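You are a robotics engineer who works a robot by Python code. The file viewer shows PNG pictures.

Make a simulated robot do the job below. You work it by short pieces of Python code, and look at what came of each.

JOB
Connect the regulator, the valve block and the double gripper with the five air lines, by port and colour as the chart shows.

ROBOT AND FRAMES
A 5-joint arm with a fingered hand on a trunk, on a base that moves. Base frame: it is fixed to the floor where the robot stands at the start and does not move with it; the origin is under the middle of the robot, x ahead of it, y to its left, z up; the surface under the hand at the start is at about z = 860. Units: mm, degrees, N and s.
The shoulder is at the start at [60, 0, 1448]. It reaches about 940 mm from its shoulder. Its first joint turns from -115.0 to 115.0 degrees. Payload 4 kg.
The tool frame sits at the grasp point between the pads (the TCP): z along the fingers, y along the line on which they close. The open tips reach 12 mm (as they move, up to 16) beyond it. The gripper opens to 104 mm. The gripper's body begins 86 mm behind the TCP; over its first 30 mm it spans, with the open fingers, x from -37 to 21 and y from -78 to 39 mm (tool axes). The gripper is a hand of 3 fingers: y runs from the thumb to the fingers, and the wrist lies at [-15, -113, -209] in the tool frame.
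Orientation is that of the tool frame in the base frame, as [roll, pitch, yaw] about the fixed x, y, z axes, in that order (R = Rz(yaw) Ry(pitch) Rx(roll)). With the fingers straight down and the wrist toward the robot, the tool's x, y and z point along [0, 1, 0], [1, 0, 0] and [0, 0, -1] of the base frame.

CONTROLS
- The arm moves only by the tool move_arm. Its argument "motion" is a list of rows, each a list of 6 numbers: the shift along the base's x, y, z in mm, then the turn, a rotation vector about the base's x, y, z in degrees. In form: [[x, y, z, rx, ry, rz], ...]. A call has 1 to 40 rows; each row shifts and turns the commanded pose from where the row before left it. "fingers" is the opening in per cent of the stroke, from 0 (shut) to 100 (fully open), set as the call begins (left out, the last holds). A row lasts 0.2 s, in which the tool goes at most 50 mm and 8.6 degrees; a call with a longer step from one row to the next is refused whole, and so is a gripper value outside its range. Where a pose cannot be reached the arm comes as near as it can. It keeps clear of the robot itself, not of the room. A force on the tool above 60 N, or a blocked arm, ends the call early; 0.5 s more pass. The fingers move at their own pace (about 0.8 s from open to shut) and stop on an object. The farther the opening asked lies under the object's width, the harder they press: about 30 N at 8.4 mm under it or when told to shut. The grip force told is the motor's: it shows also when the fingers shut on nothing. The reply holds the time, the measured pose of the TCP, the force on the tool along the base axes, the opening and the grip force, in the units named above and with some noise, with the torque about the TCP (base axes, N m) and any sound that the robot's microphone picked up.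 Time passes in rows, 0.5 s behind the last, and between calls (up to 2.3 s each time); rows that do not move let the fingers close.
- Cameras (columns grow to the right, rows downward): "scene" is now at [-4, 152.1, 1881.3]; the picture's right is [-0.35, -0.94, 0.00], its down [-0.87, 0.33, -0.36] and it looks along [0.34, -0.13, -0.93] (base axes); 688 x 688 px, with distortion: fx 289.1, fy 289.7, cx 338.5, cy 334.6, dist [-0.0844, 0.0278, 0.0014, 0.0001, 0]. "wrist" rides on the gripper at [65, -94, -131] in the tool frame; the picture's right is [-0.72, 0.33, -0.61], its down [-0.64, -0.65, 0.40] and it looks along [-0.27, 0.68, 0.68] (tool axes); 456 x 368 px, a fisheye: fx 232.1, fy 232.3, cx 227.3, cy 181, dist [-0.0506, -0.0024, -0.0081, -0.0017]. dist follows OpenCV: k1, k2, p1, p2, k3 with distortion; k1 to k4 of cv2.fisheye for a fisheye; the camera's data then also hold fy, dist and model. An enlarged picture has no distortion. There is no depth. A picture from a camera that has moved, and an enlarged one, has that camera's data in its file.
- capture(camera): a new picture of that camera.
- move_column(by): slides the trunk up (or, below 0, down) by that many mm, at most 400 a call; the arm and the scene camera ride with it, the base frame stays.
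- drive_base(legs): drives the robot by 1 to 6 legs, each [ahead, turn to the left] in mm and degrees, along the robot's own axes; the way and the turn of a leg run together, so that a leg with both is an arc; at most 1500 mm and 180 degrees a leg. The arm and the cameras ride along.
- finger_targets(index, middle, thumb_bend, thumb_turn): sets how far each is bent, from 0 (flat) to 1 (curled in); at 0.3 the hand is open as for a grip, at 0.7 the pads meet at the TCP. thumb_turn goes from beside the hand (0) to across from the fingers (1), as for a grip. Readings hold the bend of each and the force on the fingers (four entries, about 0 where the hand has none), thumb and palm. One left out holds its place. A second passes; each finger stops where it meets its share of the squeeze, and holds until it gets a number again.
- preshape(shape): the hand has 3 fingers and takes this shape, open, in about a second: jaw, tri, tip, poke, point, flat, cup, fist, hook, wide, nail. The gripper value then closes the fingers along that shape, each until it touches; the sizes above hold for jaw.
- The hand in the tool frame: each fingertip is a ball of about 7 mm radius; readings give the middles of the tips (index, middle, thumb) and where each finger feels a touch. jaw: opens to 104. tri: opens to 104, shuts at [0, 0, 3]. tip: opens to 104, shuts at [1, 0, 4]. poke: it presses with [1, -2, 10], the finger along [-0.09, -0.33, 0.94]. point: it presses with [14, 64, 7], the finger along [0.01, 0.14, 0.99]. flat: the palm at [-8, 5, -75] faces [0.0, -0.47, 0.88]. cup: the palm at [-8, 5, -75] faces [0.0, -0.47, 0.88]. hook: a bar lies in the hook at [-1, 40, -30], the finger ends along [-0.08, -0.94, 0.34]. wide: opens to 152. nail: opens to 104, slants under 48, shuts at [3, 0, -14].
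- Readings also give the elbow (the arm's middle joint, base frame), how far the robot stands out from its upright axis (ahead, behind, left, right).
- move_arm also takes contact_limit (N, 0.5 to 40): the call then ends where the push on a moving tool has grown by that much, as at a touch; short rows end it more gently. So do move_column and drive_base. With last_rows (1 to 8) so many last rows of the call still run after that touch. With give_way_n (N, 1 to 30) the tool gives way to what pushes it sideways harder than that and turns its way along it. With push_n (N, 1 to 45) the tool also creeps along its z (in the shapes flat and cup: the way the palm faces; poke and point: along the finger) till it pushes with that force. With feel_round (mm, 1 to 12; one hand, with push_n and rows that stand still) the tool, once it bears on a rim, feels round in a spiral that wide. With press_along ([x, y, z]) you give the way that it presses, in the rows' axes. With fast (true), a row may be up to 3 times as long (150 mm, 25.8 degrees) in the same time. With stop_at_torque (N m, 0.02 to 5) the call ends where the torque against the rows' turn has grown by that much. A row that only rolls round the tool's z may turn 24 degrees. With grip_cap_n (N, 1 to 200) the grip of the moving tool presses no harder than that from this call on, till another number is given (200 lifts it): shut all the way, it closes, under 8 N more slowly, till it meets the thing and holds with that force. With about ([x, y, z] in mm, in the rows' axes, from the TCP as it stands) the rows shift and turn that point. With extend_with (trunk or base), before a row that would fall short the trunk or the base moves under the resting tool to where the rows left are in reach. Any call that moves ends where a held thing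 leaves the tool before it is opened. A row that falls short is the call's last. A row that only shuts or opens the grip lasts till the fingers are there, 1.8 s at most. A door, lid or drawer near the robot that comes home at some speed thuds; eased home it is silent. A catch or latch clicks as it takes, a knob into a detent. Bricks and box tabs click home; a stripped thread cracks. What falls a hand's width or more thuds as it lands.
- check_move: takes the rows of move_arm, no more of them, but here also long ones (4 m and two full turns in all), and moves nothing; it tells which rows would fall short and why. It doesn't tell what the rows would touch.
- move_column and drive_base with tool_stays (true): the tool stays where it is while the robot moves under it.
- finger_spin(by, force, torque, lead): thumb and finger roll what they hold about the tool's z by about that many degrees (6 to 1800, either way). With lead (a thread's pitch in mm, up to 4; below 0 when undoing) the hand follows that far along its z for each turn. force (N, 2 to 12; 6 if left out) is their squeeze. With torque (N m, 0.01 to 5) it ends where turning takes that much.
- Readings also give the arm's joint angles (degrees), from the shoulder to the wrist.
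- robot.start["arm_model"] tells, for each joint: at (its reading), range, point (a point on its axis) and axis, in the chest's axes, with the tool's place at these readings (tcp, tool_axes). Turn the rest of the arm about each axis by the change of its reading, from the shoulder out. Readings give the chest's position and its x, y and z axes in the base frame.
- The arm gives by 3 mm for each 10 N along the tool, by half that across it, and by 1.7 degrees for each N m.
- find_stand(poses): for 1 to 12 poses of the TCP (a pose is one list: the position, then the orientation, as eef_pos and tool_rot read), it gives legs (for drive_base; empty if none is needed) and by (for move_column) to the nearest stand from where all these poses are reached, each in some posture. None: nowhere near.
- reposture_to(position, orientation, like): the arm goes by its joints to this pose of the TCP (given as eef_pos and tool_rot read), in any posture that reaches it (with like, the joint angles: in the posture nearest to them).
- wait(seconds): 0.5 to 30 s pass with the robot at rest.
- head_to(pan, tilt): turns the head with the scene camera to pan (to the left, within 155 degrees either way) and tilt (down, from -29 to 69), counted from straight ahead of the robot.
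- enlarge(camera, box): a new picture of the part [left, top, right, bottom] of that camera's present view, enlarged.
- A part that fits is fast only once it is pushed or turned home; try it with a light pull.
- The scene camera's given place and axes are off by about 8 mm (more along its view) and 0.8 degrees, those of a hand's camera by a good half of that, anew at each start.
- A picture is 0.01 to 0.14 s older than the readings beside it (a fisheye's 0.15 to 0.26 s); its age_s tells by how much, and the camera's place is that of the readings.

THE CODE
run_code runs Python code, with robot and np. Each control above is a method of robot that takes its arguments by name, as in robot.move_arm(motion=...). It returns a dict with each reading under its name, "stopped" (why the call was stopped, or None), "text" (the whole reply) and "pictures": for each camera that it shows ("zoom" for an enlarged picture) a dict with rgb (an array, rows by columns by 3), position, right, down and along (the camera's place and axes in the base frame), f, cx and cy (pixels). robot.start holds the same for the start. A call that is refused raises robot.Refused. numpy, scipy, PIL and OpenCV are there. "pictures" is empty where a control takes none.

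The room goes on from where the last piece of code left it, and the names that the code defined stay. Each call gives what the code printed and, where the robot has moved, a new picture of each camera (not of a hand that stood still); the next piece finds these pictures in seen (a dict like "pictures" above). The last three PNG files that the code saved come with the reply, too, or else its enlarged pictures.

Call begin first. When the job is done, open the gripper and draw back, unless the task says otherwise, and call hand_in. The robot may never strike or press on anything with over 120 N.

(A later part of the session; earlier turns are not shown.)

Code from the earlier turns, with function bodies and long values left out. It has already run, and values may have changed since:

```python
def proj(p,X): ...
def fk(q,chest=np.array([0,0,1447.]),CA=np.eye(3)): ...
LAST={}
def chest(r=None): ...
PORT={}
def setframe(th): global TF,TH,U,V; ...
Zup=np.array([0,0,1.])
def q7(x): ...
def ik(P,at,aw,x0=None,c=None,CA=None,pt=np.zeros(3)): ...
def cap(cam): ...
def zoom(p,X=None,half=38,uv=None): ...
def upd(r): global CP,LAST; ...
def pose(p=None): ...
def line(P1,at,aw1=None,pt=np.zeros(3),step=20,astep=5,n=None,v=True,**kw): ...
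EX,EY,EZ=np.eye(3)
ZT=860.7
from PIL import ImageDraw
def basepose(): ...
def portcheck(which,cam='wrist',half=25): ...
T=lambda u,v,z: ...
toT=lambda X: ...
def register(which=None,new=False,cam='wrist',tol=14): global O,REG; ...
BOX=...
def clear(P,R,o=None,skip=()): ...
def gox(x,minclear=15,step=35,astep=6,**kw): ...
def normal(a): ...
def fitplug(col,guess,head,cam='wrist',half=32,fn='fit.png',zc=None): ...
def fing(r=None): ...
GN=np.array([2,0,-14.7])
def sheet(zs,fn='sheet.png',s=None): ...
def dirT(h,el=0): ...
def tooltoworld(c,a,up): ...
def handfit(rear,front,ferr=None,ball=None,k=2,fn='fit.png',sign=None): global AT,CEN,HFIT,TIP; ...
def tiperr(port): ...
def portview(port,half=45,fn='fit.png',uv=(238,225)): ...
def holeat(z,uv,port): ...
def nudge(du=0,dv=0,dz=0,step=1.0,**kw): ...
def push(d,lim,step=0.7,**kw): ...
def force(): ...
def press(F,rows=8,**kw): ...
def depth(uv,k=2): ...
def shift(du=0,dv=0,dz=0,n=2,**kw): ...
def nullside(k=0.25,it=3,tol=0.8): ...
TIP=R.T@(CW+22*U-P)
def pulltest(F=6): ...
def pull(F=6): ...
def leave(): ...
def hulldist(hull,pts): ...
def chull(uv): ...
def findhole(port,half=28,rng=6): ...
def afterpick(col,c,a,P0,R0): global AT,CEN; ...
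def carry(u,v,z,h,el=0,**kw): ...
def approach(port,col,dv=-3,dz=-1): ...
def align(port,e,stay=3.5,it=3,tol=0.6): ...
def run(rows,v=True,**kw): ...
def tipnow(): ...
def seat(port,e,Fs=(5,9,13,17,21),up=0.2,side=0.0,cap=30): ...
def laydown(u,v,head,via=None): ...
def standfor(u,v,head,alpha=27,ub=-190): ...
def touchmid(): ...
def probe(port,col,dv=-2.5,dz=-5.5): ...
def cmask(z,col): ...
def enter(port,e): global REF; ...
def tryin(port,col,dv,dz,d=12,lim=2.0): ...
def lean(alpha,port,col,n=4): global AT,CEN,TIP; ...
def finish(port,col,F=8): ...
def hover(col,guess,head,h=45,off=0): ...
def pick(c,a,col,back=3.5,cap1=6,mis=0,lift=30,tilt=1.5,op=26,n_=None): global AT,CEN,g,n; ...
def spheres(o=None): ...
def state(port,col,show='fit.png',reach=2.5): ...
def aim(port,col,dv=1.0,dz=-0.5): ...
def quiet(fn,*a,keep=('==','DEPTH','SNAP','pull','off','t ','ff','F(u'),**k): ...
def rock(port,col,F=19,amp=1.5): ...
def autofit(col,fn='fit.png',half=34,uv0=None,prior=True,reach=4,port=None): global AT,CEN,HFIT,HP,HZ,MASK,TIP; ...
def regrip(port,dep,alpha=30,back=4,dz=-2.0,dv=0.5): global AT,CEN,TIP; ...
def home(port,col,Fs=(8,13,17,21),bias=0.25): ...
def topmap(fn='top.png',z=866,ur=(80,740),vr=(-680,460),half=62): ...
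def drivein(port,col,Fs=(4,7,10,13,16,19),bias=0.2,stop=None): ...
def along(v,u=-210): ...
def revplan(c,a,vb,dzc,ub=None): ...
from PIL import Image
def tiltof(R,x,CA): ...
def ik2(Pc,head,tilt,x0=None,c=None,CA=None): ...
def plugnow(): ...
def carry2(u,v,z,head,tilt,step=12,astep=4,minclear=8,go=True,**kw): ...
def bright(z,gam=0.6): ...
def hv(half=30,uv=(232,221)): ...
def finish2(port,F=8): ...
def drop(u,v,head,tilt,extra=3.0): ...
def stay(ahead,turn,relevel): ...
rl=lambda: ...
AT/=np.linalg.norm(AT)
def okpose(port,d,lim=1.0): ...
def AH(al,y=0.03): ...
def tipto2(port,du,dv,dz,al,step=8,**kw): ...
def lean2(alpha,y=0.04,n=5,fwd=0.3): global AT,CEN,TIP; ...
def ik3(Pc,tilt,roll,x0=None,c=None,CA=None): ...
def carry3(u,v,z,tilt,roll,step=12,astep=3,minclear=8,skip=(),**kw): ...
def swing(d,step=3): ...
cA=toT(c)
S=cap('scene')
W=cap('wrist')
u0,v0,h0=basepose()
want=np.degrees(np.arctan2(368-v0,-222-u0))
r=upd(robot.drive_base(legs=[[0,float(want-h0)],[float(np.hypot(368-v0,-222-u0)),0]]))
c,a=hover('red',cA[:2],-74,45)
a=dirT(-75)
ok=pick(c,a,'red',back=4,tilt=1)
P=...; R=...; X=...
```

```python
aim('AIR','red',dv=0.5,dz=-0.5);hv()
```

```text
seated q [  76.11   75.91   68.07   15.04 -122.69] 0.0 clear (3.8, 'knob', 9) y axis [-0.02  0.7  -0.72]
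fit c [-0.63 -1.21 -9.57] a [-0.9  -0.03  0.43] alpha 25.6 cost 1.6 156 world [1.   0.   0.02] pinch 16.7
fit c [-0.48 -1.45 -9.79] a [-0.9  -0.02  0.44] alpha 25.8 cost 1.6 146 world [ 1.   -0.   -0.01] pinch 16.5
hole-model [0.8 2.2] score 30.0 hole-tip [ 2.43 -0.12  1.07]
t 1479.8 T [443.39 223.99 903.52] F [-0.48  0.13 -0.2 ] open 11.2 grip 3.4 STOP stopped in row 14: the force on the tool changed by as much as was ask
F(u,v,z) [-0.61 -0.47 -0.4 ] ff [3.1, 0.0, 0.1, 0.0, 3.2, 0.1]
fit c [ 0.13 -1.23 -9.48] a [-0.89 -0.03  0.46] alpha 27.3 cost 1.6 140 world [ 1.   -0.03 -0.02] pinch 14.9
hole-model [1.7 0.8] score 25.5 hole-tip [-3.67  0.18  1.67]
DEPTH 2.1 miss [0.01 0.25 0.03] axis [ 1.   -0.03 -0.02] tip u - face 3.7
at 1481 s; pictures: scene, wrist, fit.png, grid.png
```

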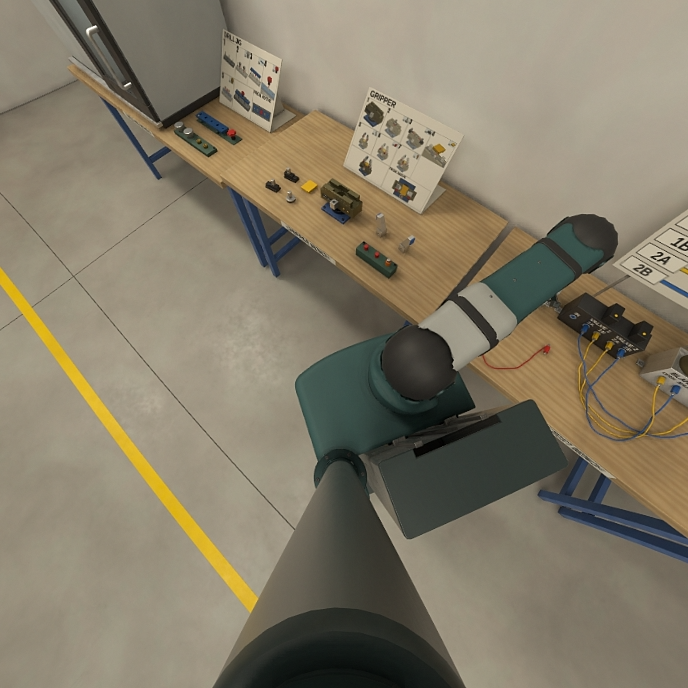

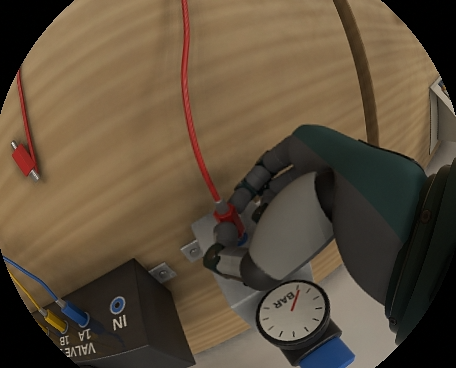

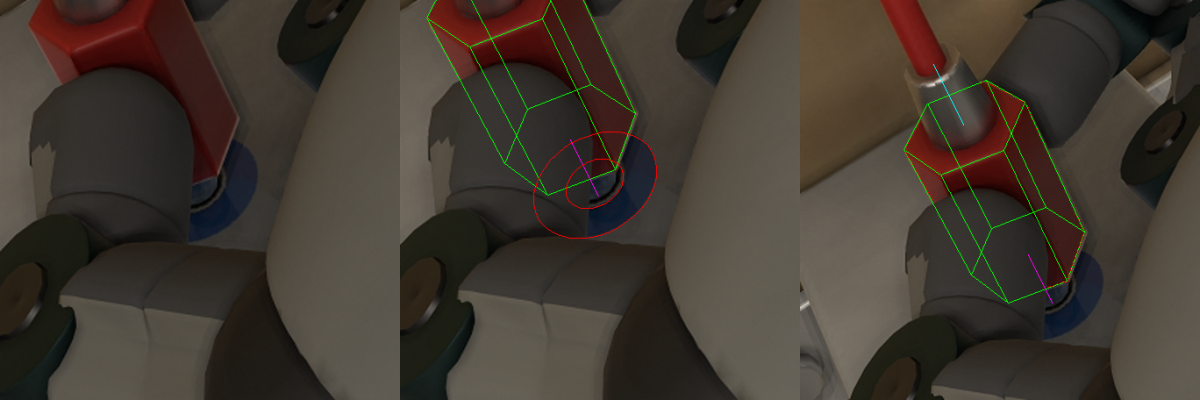

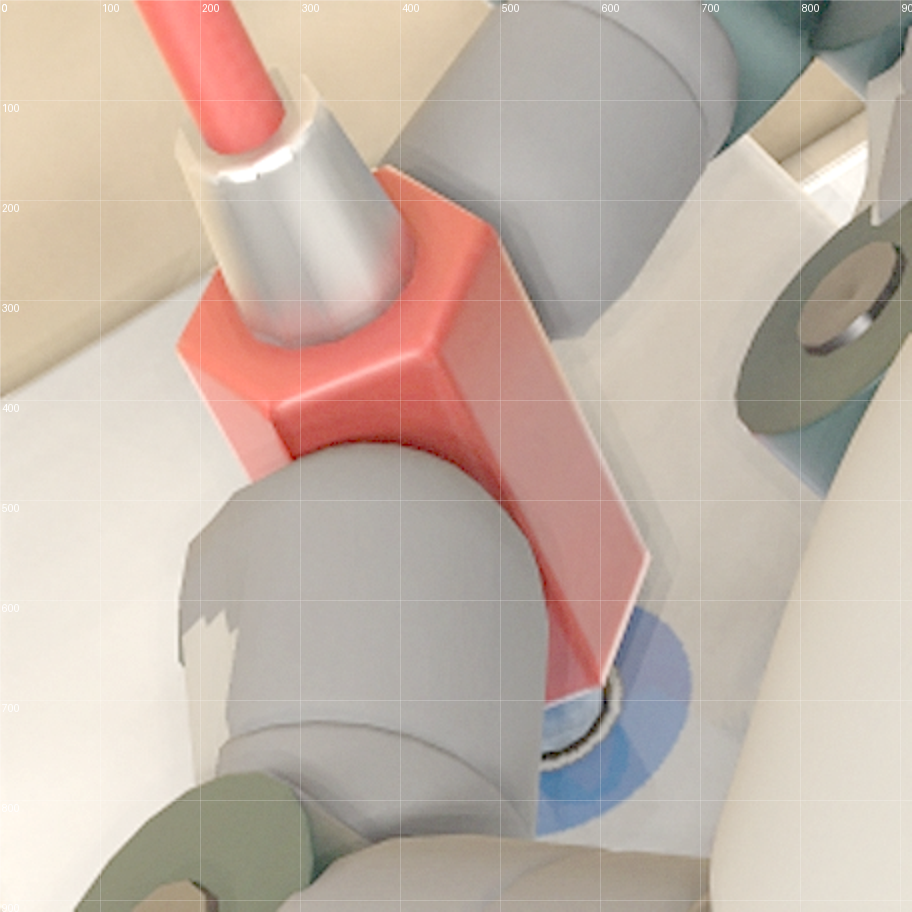

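```python
ok=home('AIR','red',Fs=(4,7),bias=0.15);hv();state('AIR','red',show=None)
```

```text
== F 4 f [-4.4  -2.41  2.3 ] tip [463.75 226.62 911.66] ff [13.9, 0.0, 0.0, 0.1, 17.1]
== F 7 f [-4.64  1.6  -4.5 ] tip [464.27 229.07 910.11] ff [23.5, 0.1, 0.1, 0.1, 21.6]
fit c [  1.18  -1.63 -10.72] a [-0.87 -0.01  0.49] alpha 29.2 cost 3.5 163 world [ 1.   -0.03 -0.06] pinch 12.9
hole-model [1.9 0.5] score 17.2 hole-tip [-5.39 -0.09  1.31]
DEPTH 4.4 miss [-0.01 -0.14 -0.02] axis [ 1.   -0.03 -0.06] tip u - face 5.4
at 1485 s; pictures: scene, wrist, grid.png
```

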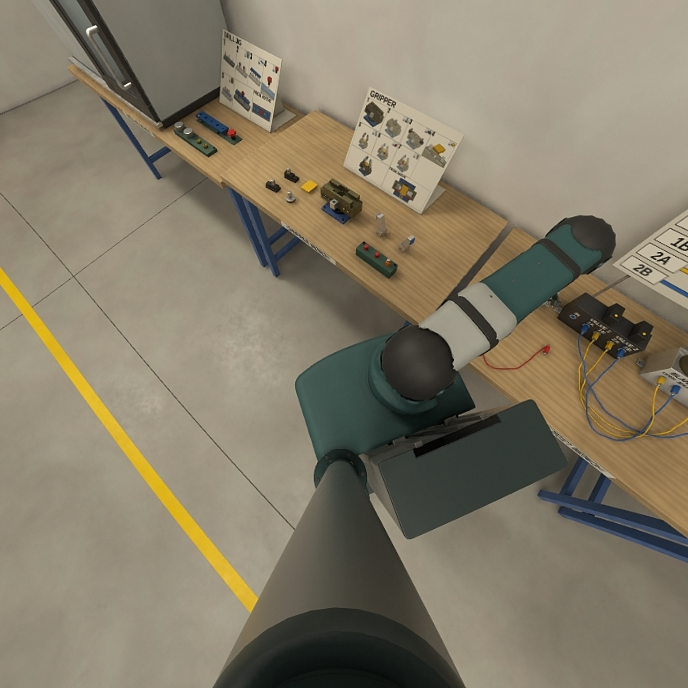

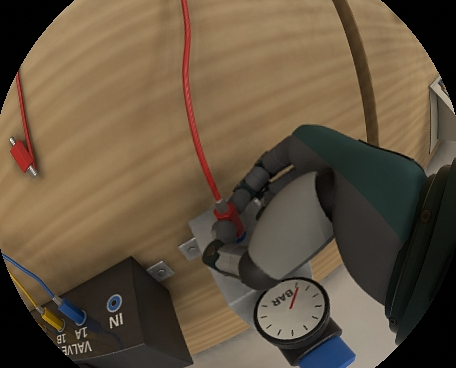

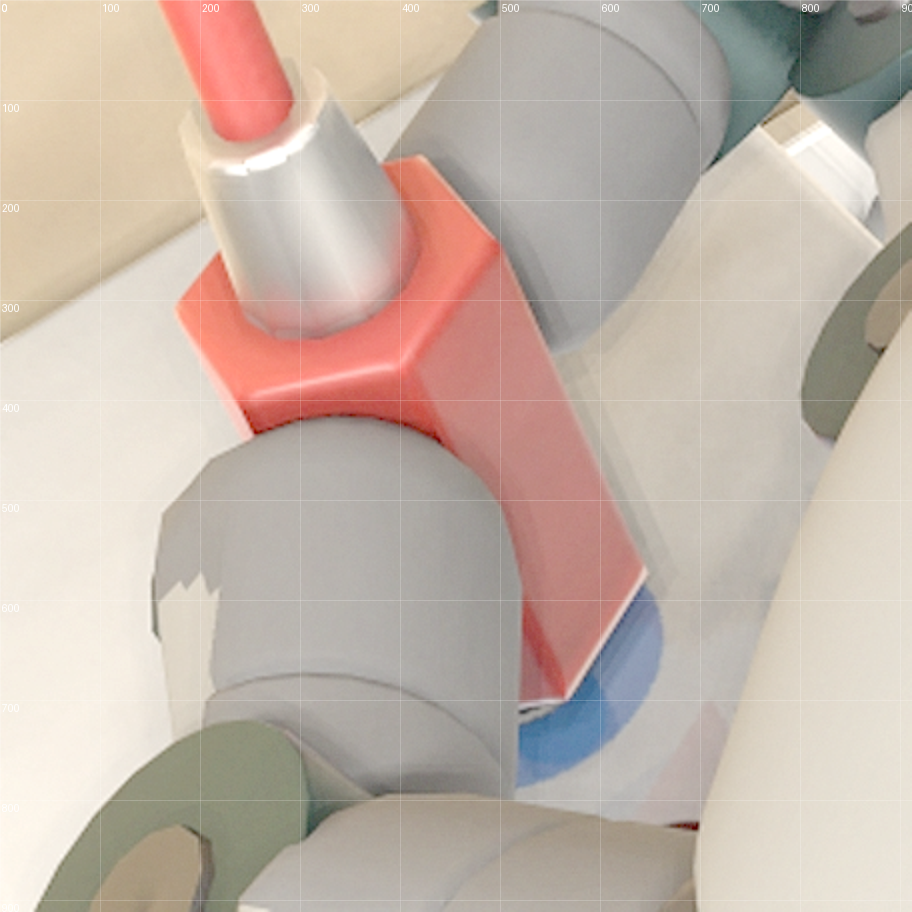

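```python
def home2(Fs,d_):
    d_=np.array(d_)/np.linalg.norm(d_)
    for F in Fs:
        r=run([[0]*6]*7,push_n=F,press_along=d_.tolist(),grip_cap_n=min(30,2.2*F+8),v=False)
        print('== F',F,'f',np.array(r['contact_force'])@TF,'tip',tipnow(),'ff',r['finger forces'][:5])
        if 'snap' in r['text']: print('SNAP');return True
        if r['finger forces'][1]>7 or r['stopped']: break
    return False
shift(0,-0.3,-0.9,n=1,v=False)
ok=home2((10,13,16,19),U-0.1*pose()[1][:,1]);hv()
if ok: finish2('AIR')
```

```text
== F 10 f [-8.84  1.41 -4.2 ] tip [463.74 228.91 909.21] ff [27.9, 0.0, 0.0, 0.0, 27.1]
== F 13 f [-12.34   0.41  -2.9 ] tip [464.95 227.53 908.82] ff [29.4, 0.1, 0.0, 0.1, 29.8]
t 1490.7 T [452.68 223.38 902.16] F [-15.69   0.3   -5.7 ] open 6.8 grip 30.1  heard: snap
== F 16 f [-15.69   0.3   -5.7 ] tip [469.64 227.35 908.6 ] ff [29.3, 0.0, 0.1, 0.1, 28.9]
SNAP
F(u,v,z) [ 0.49 -2.21 -2.82] ff [24.7, 0.0, 0.0, 0.0, 30.1, 0.1]
F(u,v,z) [-0.16  0.47 -1.25] ff [25.8, 0.1, 0.0, 0.1, 29.1, 0.0]
F(u,v,z) [ 1.12 -0.76 -0.54] ff [24.5, 0.0, 0.0, 0.1, 30.3, 0.1]
pull [ 5.61 -3.73 -0.2 ] [22.7, 0.0, 0.0, 0.1, 30.9] moved [-2.21 -0.58  0.24]
F(u,v,z) [0.26 0.17 0.13] ff [0.0, 0.0, 0.1, 0.0, 0.0, 0.0]
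at 1505 s; pictures: scene, wrist, grid.png, fit.png
```

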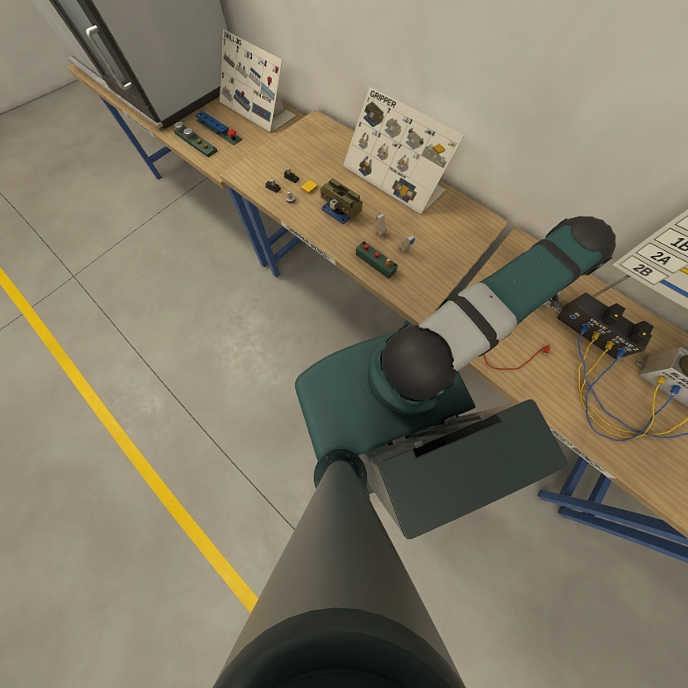

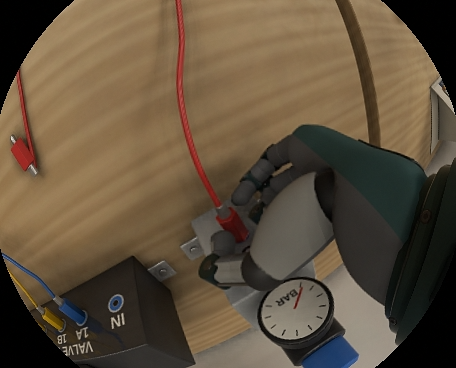

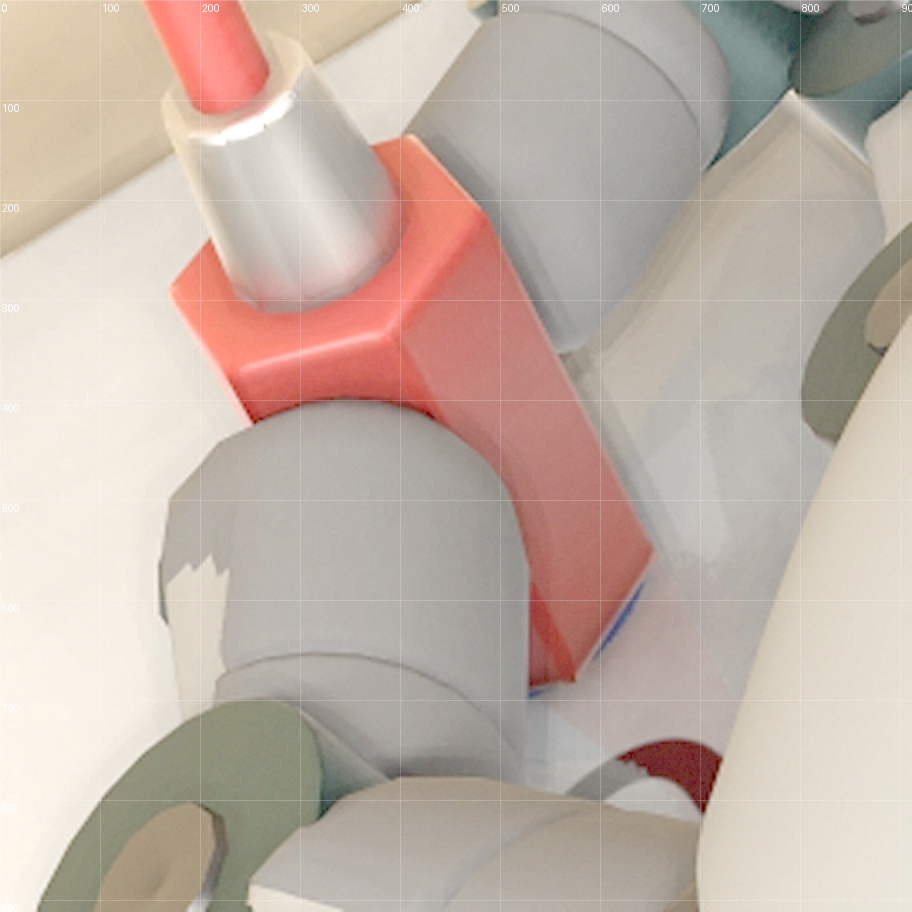

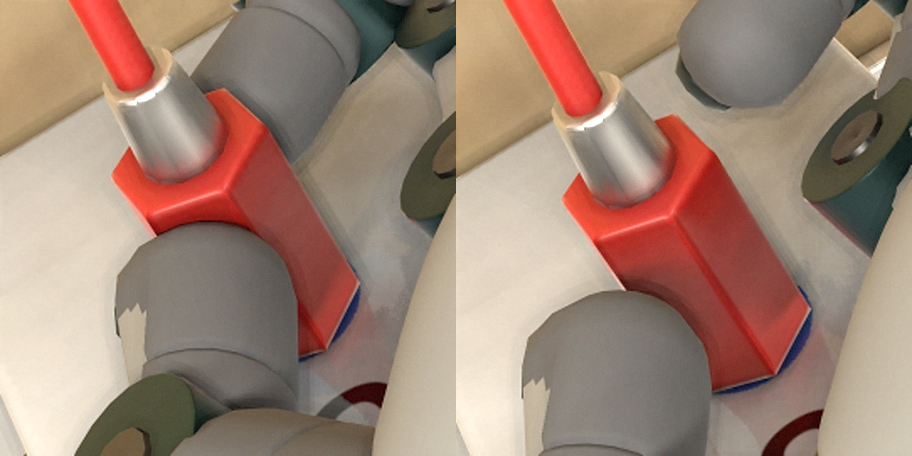

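```python
leave();BOX['pAIR']=(422,457,219,235,903,919)
P,R=pose();line(P-60*U+10*Zup,AT,None,step=20,v=False)
a=dirT(-90);x,e=ik(T(300,85,ZT+70),EY,normal(a),pt=GN);print(x,e);gox(x,v=False);upd(robot.wait(seconds=.5))
c,a=fitplug('red',(318,105),175,half=42)
topmap()
```

```text
t 1508.6 T [382.46 249.14 996.27] F [-0.28  0.49 -0.5 ] open 27.6 grip 0.1 
[ 95.79  66.59  98.45 -31.6  -44.46] 0.005649090005825767
red u,v,head [323.17 107.25 191.85] rms 0.78
at 1514 s; pictures: scene, wrist, fit.png, top.png
```

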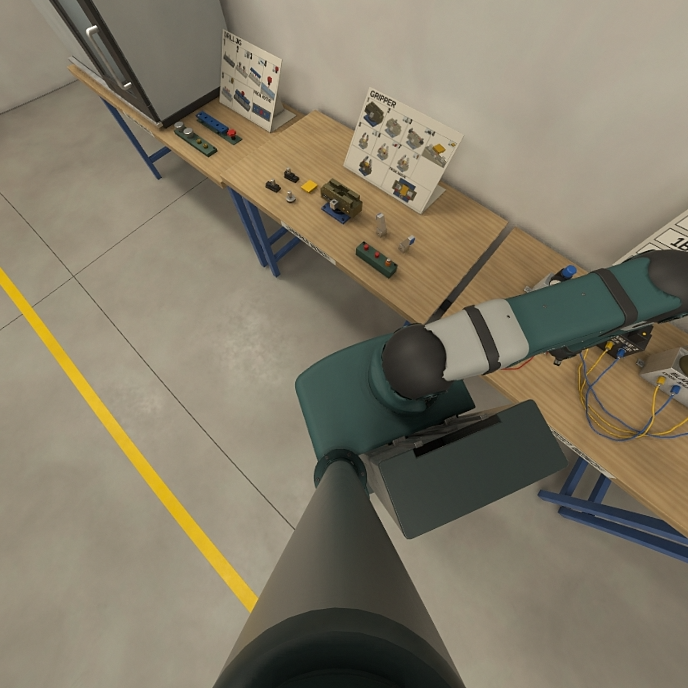

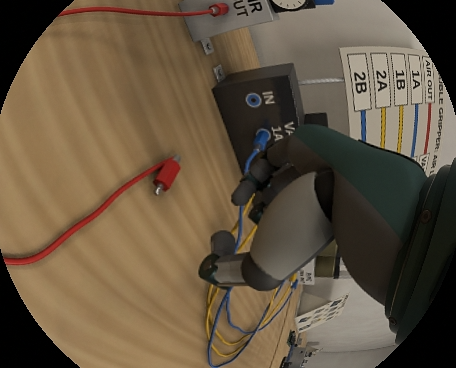

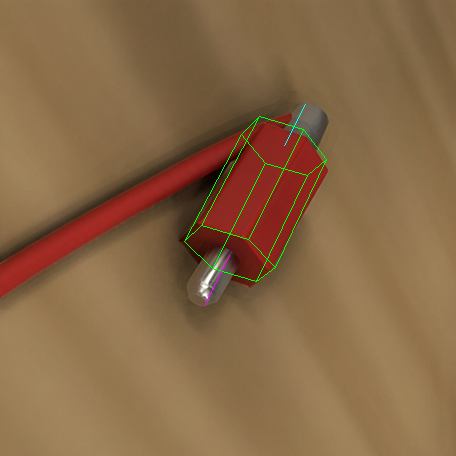

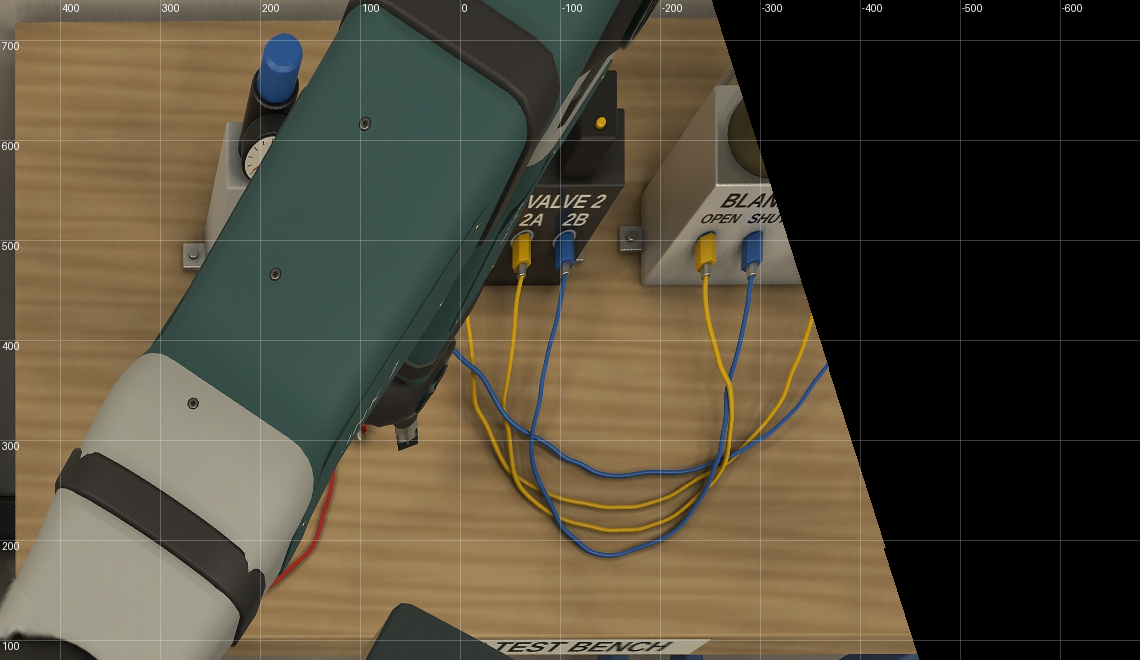

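```python
cB=toT(c);aB=a@TF;J=cB[:2]-22*aB[:2];print('joint',J)
run([[0,0,10,0,0,0]]*2,v=False)
r=upd(robot.preshape(shape='poke'));fing()
FT=np.array(LAST['fingertips'][0],float);print(FT)
CEN=FT.copy();AT=np.array([-1.,0,0])
def arcpt(an,rr=38): return J+rr*np.array([np.cos(np.radians(an)),np.sin(np.radians(an))])
p=arcpt(176,50)
carry3(p[0],p[1],ZT+40,45,0,skip=('table',));upd(robot.wait(seconds=.5))
print(plugnow());W=cap('wrist');z=zoom(W,T(315,107,870),half=60);I=Image.fromarray(z['rgb']);d=ImageDraw.Draw(I)
P,R=pose()
for X,col in ((P+R@FT,(0,255,0)),(T(p[0],p[1],ZT+8),(255,255,0)),(T(J[0],J[1],ZT+7),(0,255,255))):
    q=proj(z,X);d.ellipse([q[0]-3,q[1]-3,q[0]+3,q[1]+3],outline=col)
I.save('fit.png')
```

```text
joint [344.7  111.76]
   ff [0.0, 0.0, 0.1, 0.1, 0.1, 0.1] tips [[1.7, 2.0, 4.0], [-8.9, -3.7, -43.1], [11.7, 1.2, -35.7]] touch None bend [0.7, 0.9, 1.0, 0.9]
[1.7 2.  4. ]
x [ 95.9  67.  102.2 -34.3  -0. ] axis [-0.56 -0.83  0.  ] clear (95.5, 'p1A', 5)
   F [-0.1  0.7 -0.3] ff [0.0, 0.0, 0.0, 0.0, 0.0]
(array([293.43, 113.98, 902.57]), np.float64(-124.228582047624), np.float64(0.0066268830508604895), np.float64(44.99644494962324))
at 1520 s; pictures: scene, wrist, fit.png
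```

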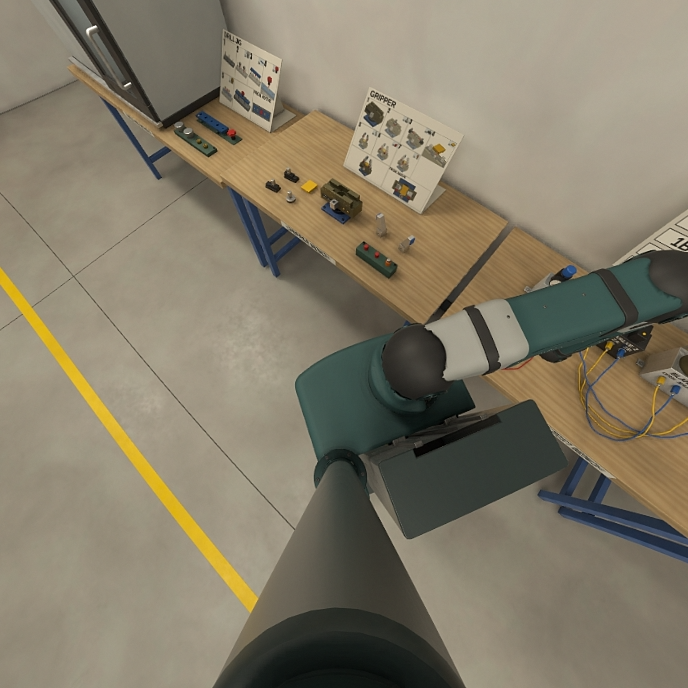

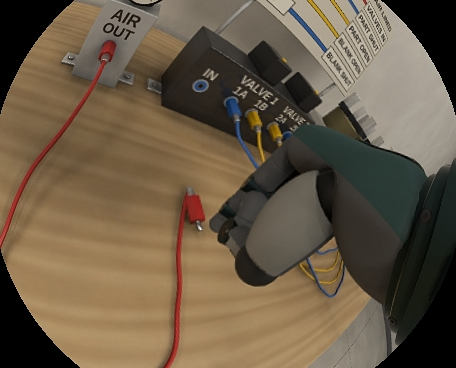

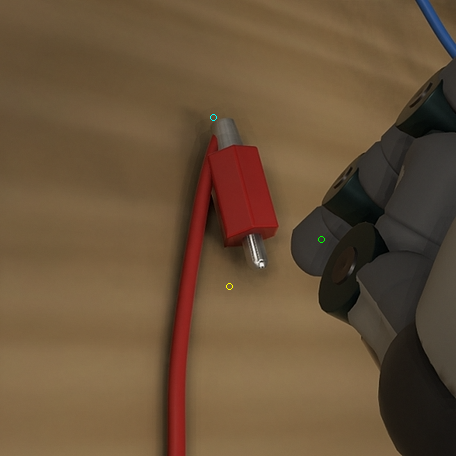

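```python
J=J+np.array([0,-2.5]);p=arcpt(175,50)
carry3(p[0],p[1],ZT+16,45,0,step=6,skip=('table',))
try: carry3(p[0],p[1],ZT+5,45,0,step=1,skip=('table',),contact_limit=2)
except Exception as e: print(e)
zf=plugnow()[0][2]+2.0;print('sweep height',zf-ZT);fing()
for an,rr in ((176,50),(180,40),(205,37),(230,37),(255,37)):
    p=arcpt(an,rr);quiet(carry3,p[0],p[1],zf,45,0,step=4,skip=('table',),keep=('   F',))
upd(robot.wait(seconds=.5));W=cap('wrist');z=zoom(W,T(335,95,870),half=70);Image.fromarray(z['rgb']).save('fit.png')
```

```text
x [ 96.   71.   99.2 -35.1   0. ] axis [-0.56 -0.83  0.  ] clear (97.0, 'p1A', 5)
   F [ 0.2 -0.4 -0.4] ff [0.0, 0.0, 0.0, 0.0, 0.0]
x [ 96.   72.7  97.8 -35.5   0. ] axis [-0.56 -0.83  0.  ] clear (96.2, 'p1A', 5)
t 1524.8 T [292.29 112.89 870.  ] F [ 0.72 -0.41  1.  ] open 0.1 grip 0.1 STOP stopped in row 11: the force on the tool changed by as much as was ask
   F [ 0.7 -0.4  1. ] ff [0.9, 0.1, 0.1, 0.0, 0.0]
stopped in row 11: the force on the tool changed by as much as was asked; the commanded pose now lies on the row's line, as far along as the tool got
sweep height 7.615196673533546
   ff [0.9, 0.1, 0.1, 0.0, 0.0, 0.0] tips [[1.5, -0.1, 3.0], [-8.6, -4.4, -46.7], [6.2, -3.0, -41.4]] touch [[4.8, 4.3, 11.0], None, None] bend [0.71, 0.93, 1.0, 1.0]
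   F [ 0.2 -0.6  0. ] ff [0.1, 0.0, 0.0, 0.0, 0.1]
   F [ 0.3 -0.8  0.7] ff [0.3, 0.0, 0.0, 0.0, 0.0]
   F [-0.5  0.2  0.6] ff [0.0, 0.0, 0.1, 0.0, 0.0]
   F [0.6 0.7 0.1] ff [0.0, 0.0, 0.0, 0.1, 0.1]
   F [-0.8  0.2  0.4] ff [0.1, 0.0, 0.0, 0.0, 0.1]
at 1531 s; pictures: scene, wrist, fit.png
```

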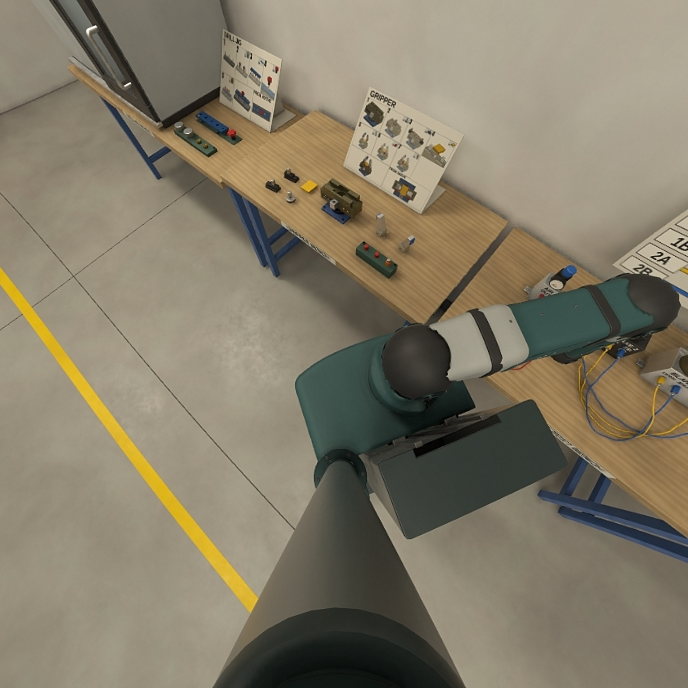

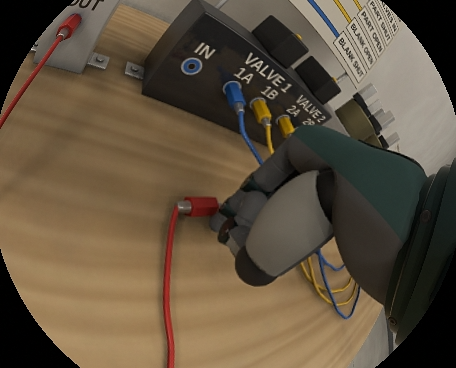

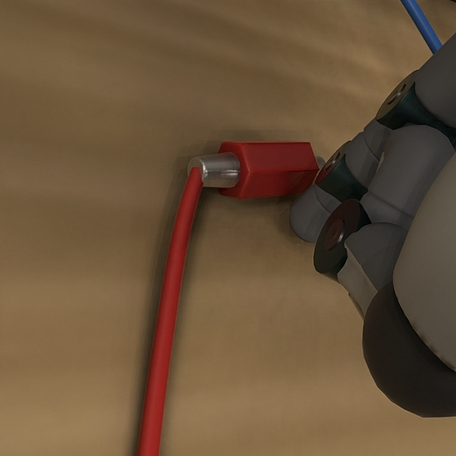

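```python
p=arcpt(245,42);carry3(p[0],p[1],zf+2,45,0,step=4,skip=('table',))
carry3(p[0]-10,p[1]+10,ZT+90,40,-10,step=10,skip=('table',))
r=upd(robot.preshape(shape='nail'));run([[0]*6]*4,fingers=27,v=False);fing()
c,a=hover('red',(346,88),-88,45)
```

```text
x [ 97.6  74.9  87.4 -27.3  -0. ] axis [-0.58 -0.81  0.  ] clear (53.4, 'p1A', 5)
   F [0.3 0.6 0.2] ff [0.0, 0.0, 0.0, 0.1, 0.0]
x [ 96.8  60.9  96.3 -17.2 -10. ] axis [-0.46 -0.88  0.11] clear (59.3, 'p1A', 5)
   F [ 0.9  0.2 -0.4] ff [0.0, 0.0, 0.0, 0.1, 0.0]
   ff [0.1, 0.0, 0.1, 0.0, 0.0, 0.0] tips [[1.9, 21.2, -13.5], [-8.6, -4.4, -46.7], [1.7, -22.3, -14.3]] touch None bend [0.71, 0.93, 0.5, 1.0]
red u,v,head [345.56  87.5  -81.61] rms 0.53
alpha 38.4 clear (47.8, 'p1A', 6)
at 1540 s; pictures: scene, wrist, fit.png
```

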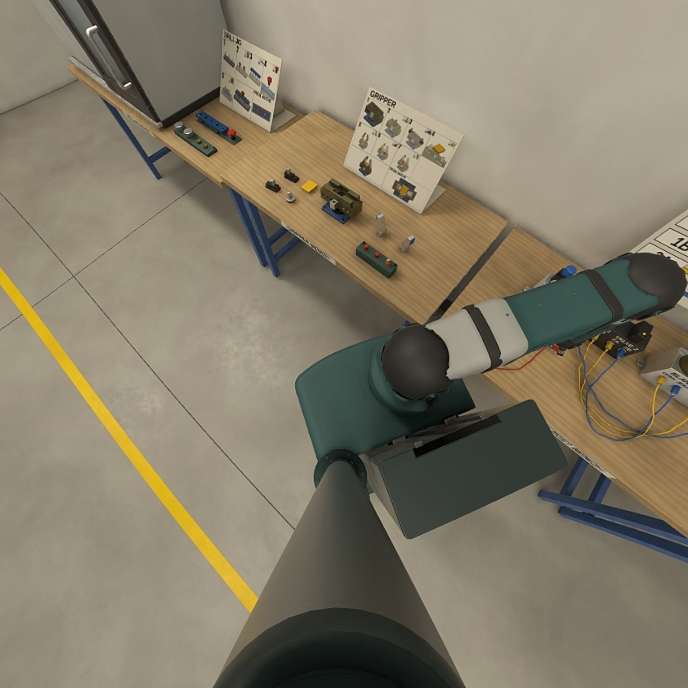

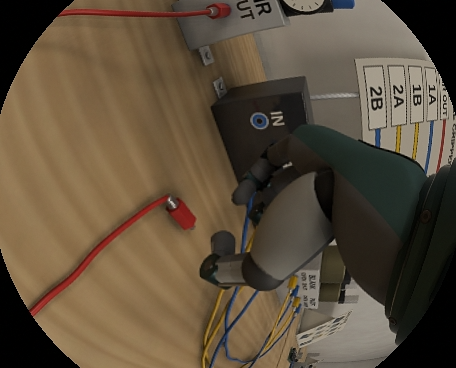

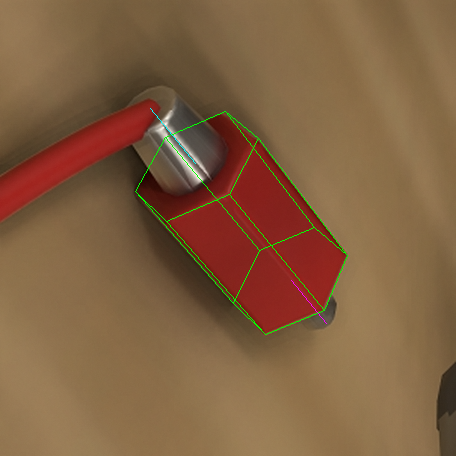

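```python
cB=toT(c)
run([[0,0,12,0,0,0]]*5,v=False)
r=upd(robot.drive_base(legs=[[-100,0],[0,-25]]));print(r['stopped'],np.round(basepose(),1),toT(pose()[0]))
a=dirT(-83);x,e=ik(T(300,80,ZT+100),EY,normal(a),pt=GN);gox(x,v=False);upd(robot.wait(seconds=.5))
register(['IN'],new=True,tol=22)
c,a=hover('red',cB[:2],-83,45)
portcheck(['IN'])
```

```text
None [-264.4  283.6   37.8] [ 131.85 -210.52  960.81]
before [('IN', [0.5, 1.3])]
shift [2.73 0.53 0.  ] res [0.]
red u,v,head [344.24  87.47 -81.47] rms 0.39
alpha 26.5 clear (45.0, 'p1A', 6)
IN dv,dz [ 1.49 -0.63]
at 1548 s; pictures: scene, wrist, fit.png
```

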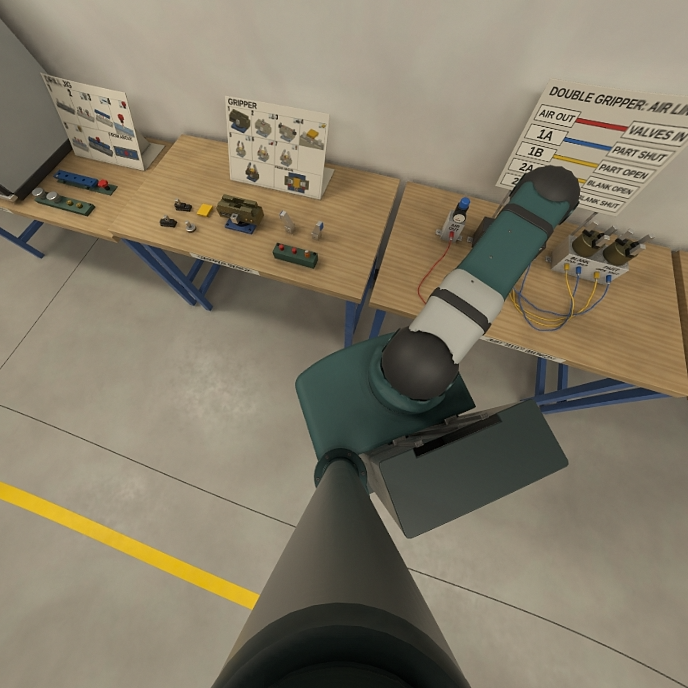

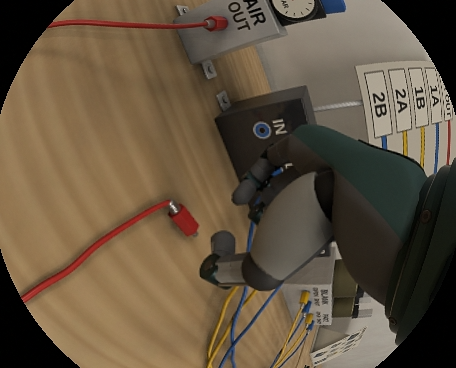

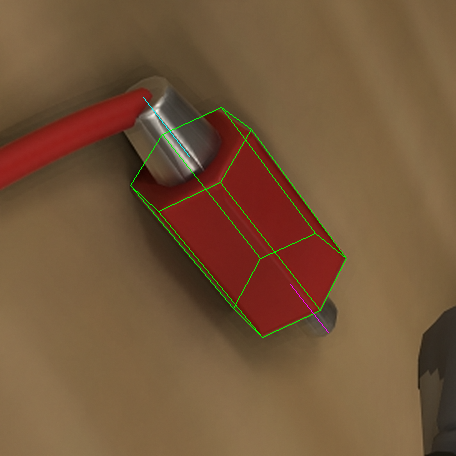

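```python
a=dirT(-82.5)
ok=pick(c,a,'red',back=3.5,tilt=1)
if ok:
    carry(350,105,908,-35);carry(388,109,915,0);upd(robot.wait(seconds=.5));fing()
    autofit('red',fn=None)
    x,e=ik(PORT['IN']+9*U,AT,U,pt=TIP);P,R=fk(q7(x),*chest());print(x.round(0),round(e,2),clear(P,R,10),clear(P,R,26,skip=('valve',)))
    if e<.5 and x[2]>25 and clear(P,R,10)[0]>0: aim('IN','red',dv=1.0,dz=-0.5)
    hv()
```

```text
ff [1.5, 0.0, 0.0, 0.1, 0.9, 0.1] tips [[1.8, 20.9, -14.2], [-8.6, -4.4, -46.7], [1.7, -21.7, -14.5]] touch [[6.8, 17.2, -6.9], None, [6.9, -18.7, -8.1]] bend [0.71, 0.93, 0.5, 1.0]
err [1.49 0.04 1.24] axis [-0.9  -0.    0.43]
   ff [7.1, 0.0, 0.0, 0.0, 5.7, 0.0] tips [[3.2, 11.8, -14.7], [-8.5, -2.5, -58.2], [2.6, -13.7, -15.6]] touch [[4.3, 7.0, -11.6], None, [4.0, -8.5, -14.1]] bend [0.74, 1.0, 0.5, 1.0]
   ff [2.8, 0.0, 0.0, 0.1, 2.6, 0.1] tips [[3.9, 12.1, -14.3], [-9.8, -4.3, -53.9], [2.8, -15.3, -15.1]] touch [[3.6, 7.3, -12.6], None, [3.7, -9.3, -11.1]] bend [0.74, 0.98, 0.5, 1.0]
fit c [ -0.46  -0.92 -10.65] a [-0.89  0.04  0.45] alpha 26.6 cost 4.8 179 world [ 0.18 -0.98 -0.02] pinch 16.5
   ff [2.7, 0.0, 0.0, 0.0, 2.6, 0.0] tips [[2.6, 11.5, -13.1], [-8.9, -4.1, -53.0], [2.7, -14.2, -14.9]] touch [[2.4, 5.9, -11.2], None, [2.2, -8.4, -11.3]] bend [0.74, 0.97, 0.5, 1.0]
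fit c [-0.73 -1.63 -9.92] a [-0.92  0.06  0.38] alpha 22.3 cost 2.3 137 world [1.   0.07 0.04] pinch 15.3
[  53.   82.   54.   24. -117.] 0.0 (3.1, 'valve', 4) (16.1, 'reg', 13)
seated q [  52.88   81.93   53.51   24.06 -117.18] 0.0 clear (3.1, 'valve', 4) y axis [ 0.06  0.72 -0.69]
fit c [-0.76 -1.52 -9.72] a [-0.93  0.06  0.37] alpha 21.9 cost 3.1 179 world [1.   0.01 0.  ] pinch 15.5
fit c [ -0.16  -2.02 -10.14] a [-0.93  0.04  0.37] alpha 21.9 cost 2.8 175 world [ 1.   -0.01  0.01] pinch 15.7
hole-model [ 1.5 -2.9] score 38.4 hole-tip [ 6.51  3.78 -2.07]
t 1570.4 T [440.07 104.33 901.59] F [-0.14 -1.62  0.1 ] open 9.7 grip 3.8 STOP stopped in row 13: the force on the tool changed by as much as was ask
F(u,v,z) [ 0.31 -0.48  0.4 ] ff [3.3, 0.0, 0.0, 0.1, 4.1, 0.0]
fit c [ 0.82 -2.08 -9.75] a [-0.96 -0.03  0.28] alpha 16.0 cost 7.4 183 world [0.99 0.01 0.14] pinch 12.9
hole-model [ 2.7 -1.7] score 33.8 hole-tip [ 0.34  0.3  -2.75]
DEPTH 2.3 miss [-0.    0.28  0.  ] axis [0.99 0.01 0.14] tip u - face -0.3
at 1572 s; pictures: scene, wrist, fit2.png, fit.png, grid.png
```

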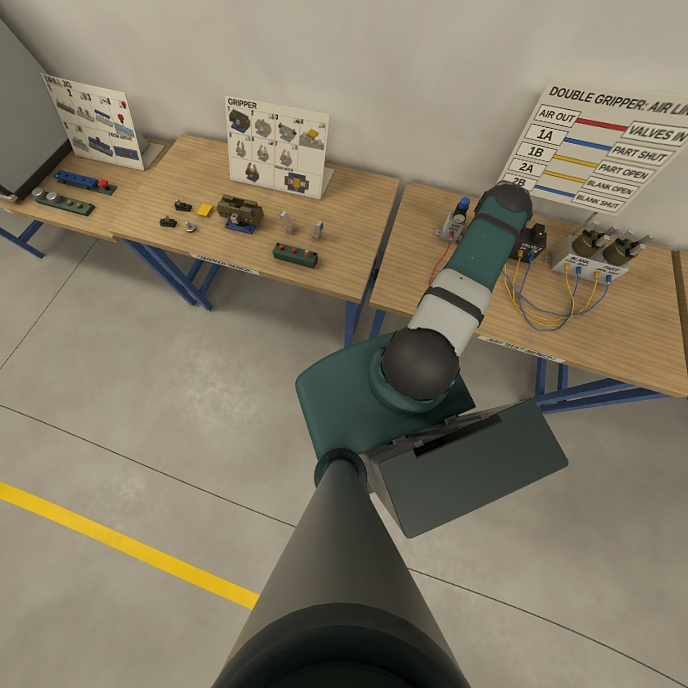

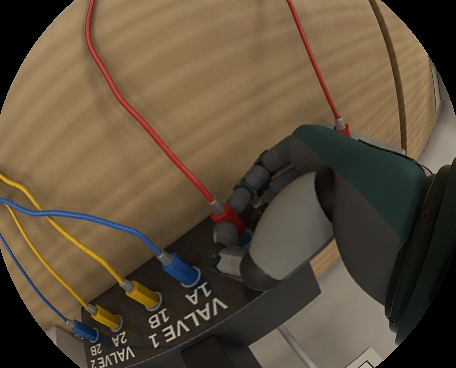

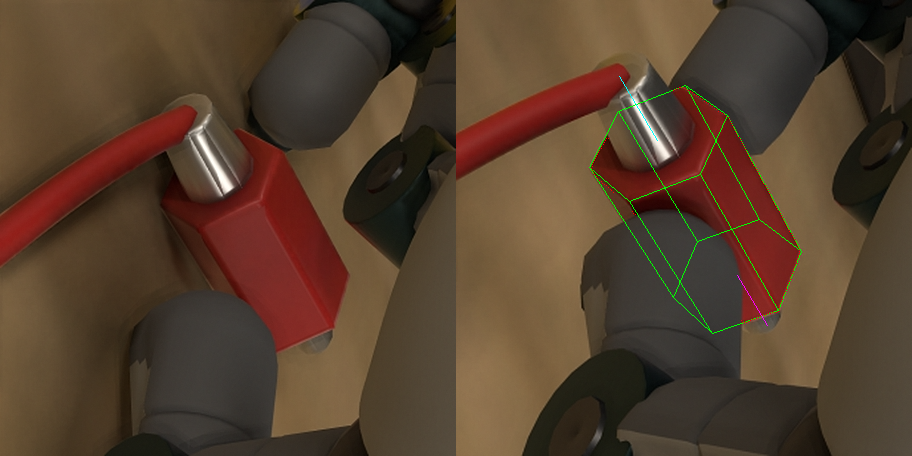

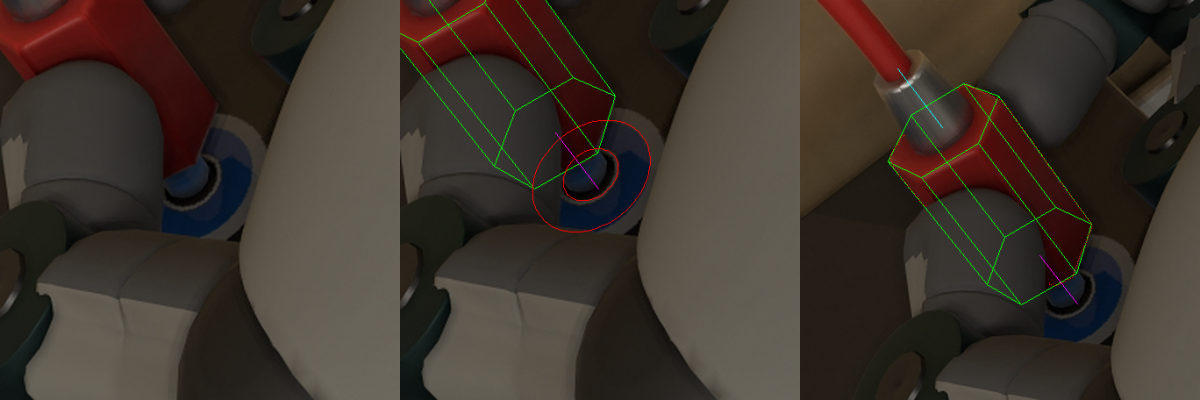

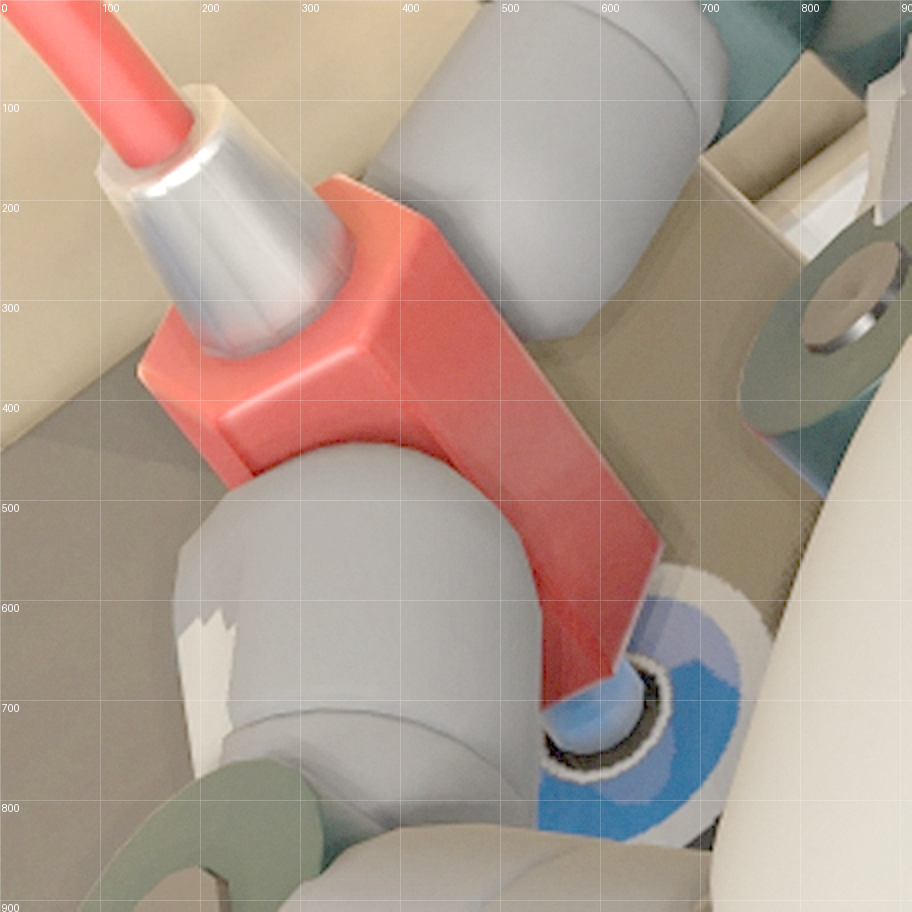

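```python
handfit({0:(341,174),1:(429,219),2:(364,344),3:(218,421),4:(137,372)},{1:(665,544),2:(612,675)},ferr=(160,135));depth((602,718))
okpose('IN',9)
```

```text
centre [ 0.64 -1.84 -9.43] axis [-0.96 -0.02  0.29] tip [-20.43  -2.22  -3.12] res [ 0.7 -0.1 -1.5 -1.6  0.3 -0.8 -1.6  0.5  0.5 -0.9 -0.9  0.6  0.9 -0.2  1.8  2.3 -1.6  0.  -0. ] sd [0.38 0.54 0.68] [0.55 0.6 ]
world axis [0.99 0.01 0.12] tip T [457.51 109.39 911.27]
stem depth 2.2 miss [ 0.   -0.03 -0.  ] hole T [455.37 109.34 911.01]
depth 9 q [  53.   87.   40.   40. -116.] 0.0 clear (-0.3, 'valve', 4)
at 1572 s; pictures: fit.png
```

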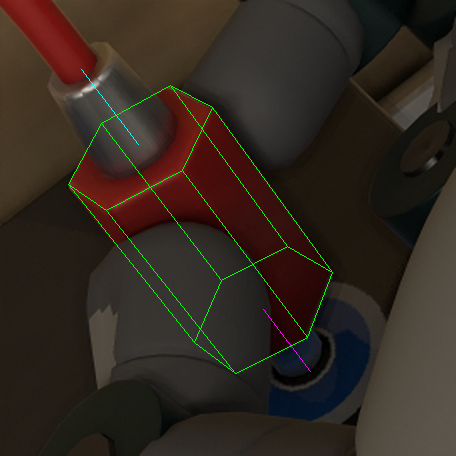

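```python
for i in range(2):
    shift(0.4,0.2,1.4,n=2,v=False);force()
hv();state('IN','red',show=None)
```

```text
F(u,v,z) [-2.34 -0.01 -1.16] ff [6.3, 0.1, 0.0, 0.0, 5.9, 0.1]
F(u,v,z) [-1.99  0.05 -1.15] ff [6.4, 0.0, 0.1, 0.1, 5.9, 0.0]
fit c [ 1.46 -2.07 -9.98] a [-0.92  0.04  0.39] alpha 22.9 cost 4.6 173 world [ 1.   -0.02  0.  ] pinch 11.0
hole-model [ 2.  -1.1] score 27.2 hole-tip [-0.58 -0.02 -1.4 ]
DEPTH 2.0 miss [-0.   -0.08 -0.  ] axis [ 1.   -0.02  0.  ] tip u - face 0.6
at 1576 s; pictures: scene, wrist, grid.png
```

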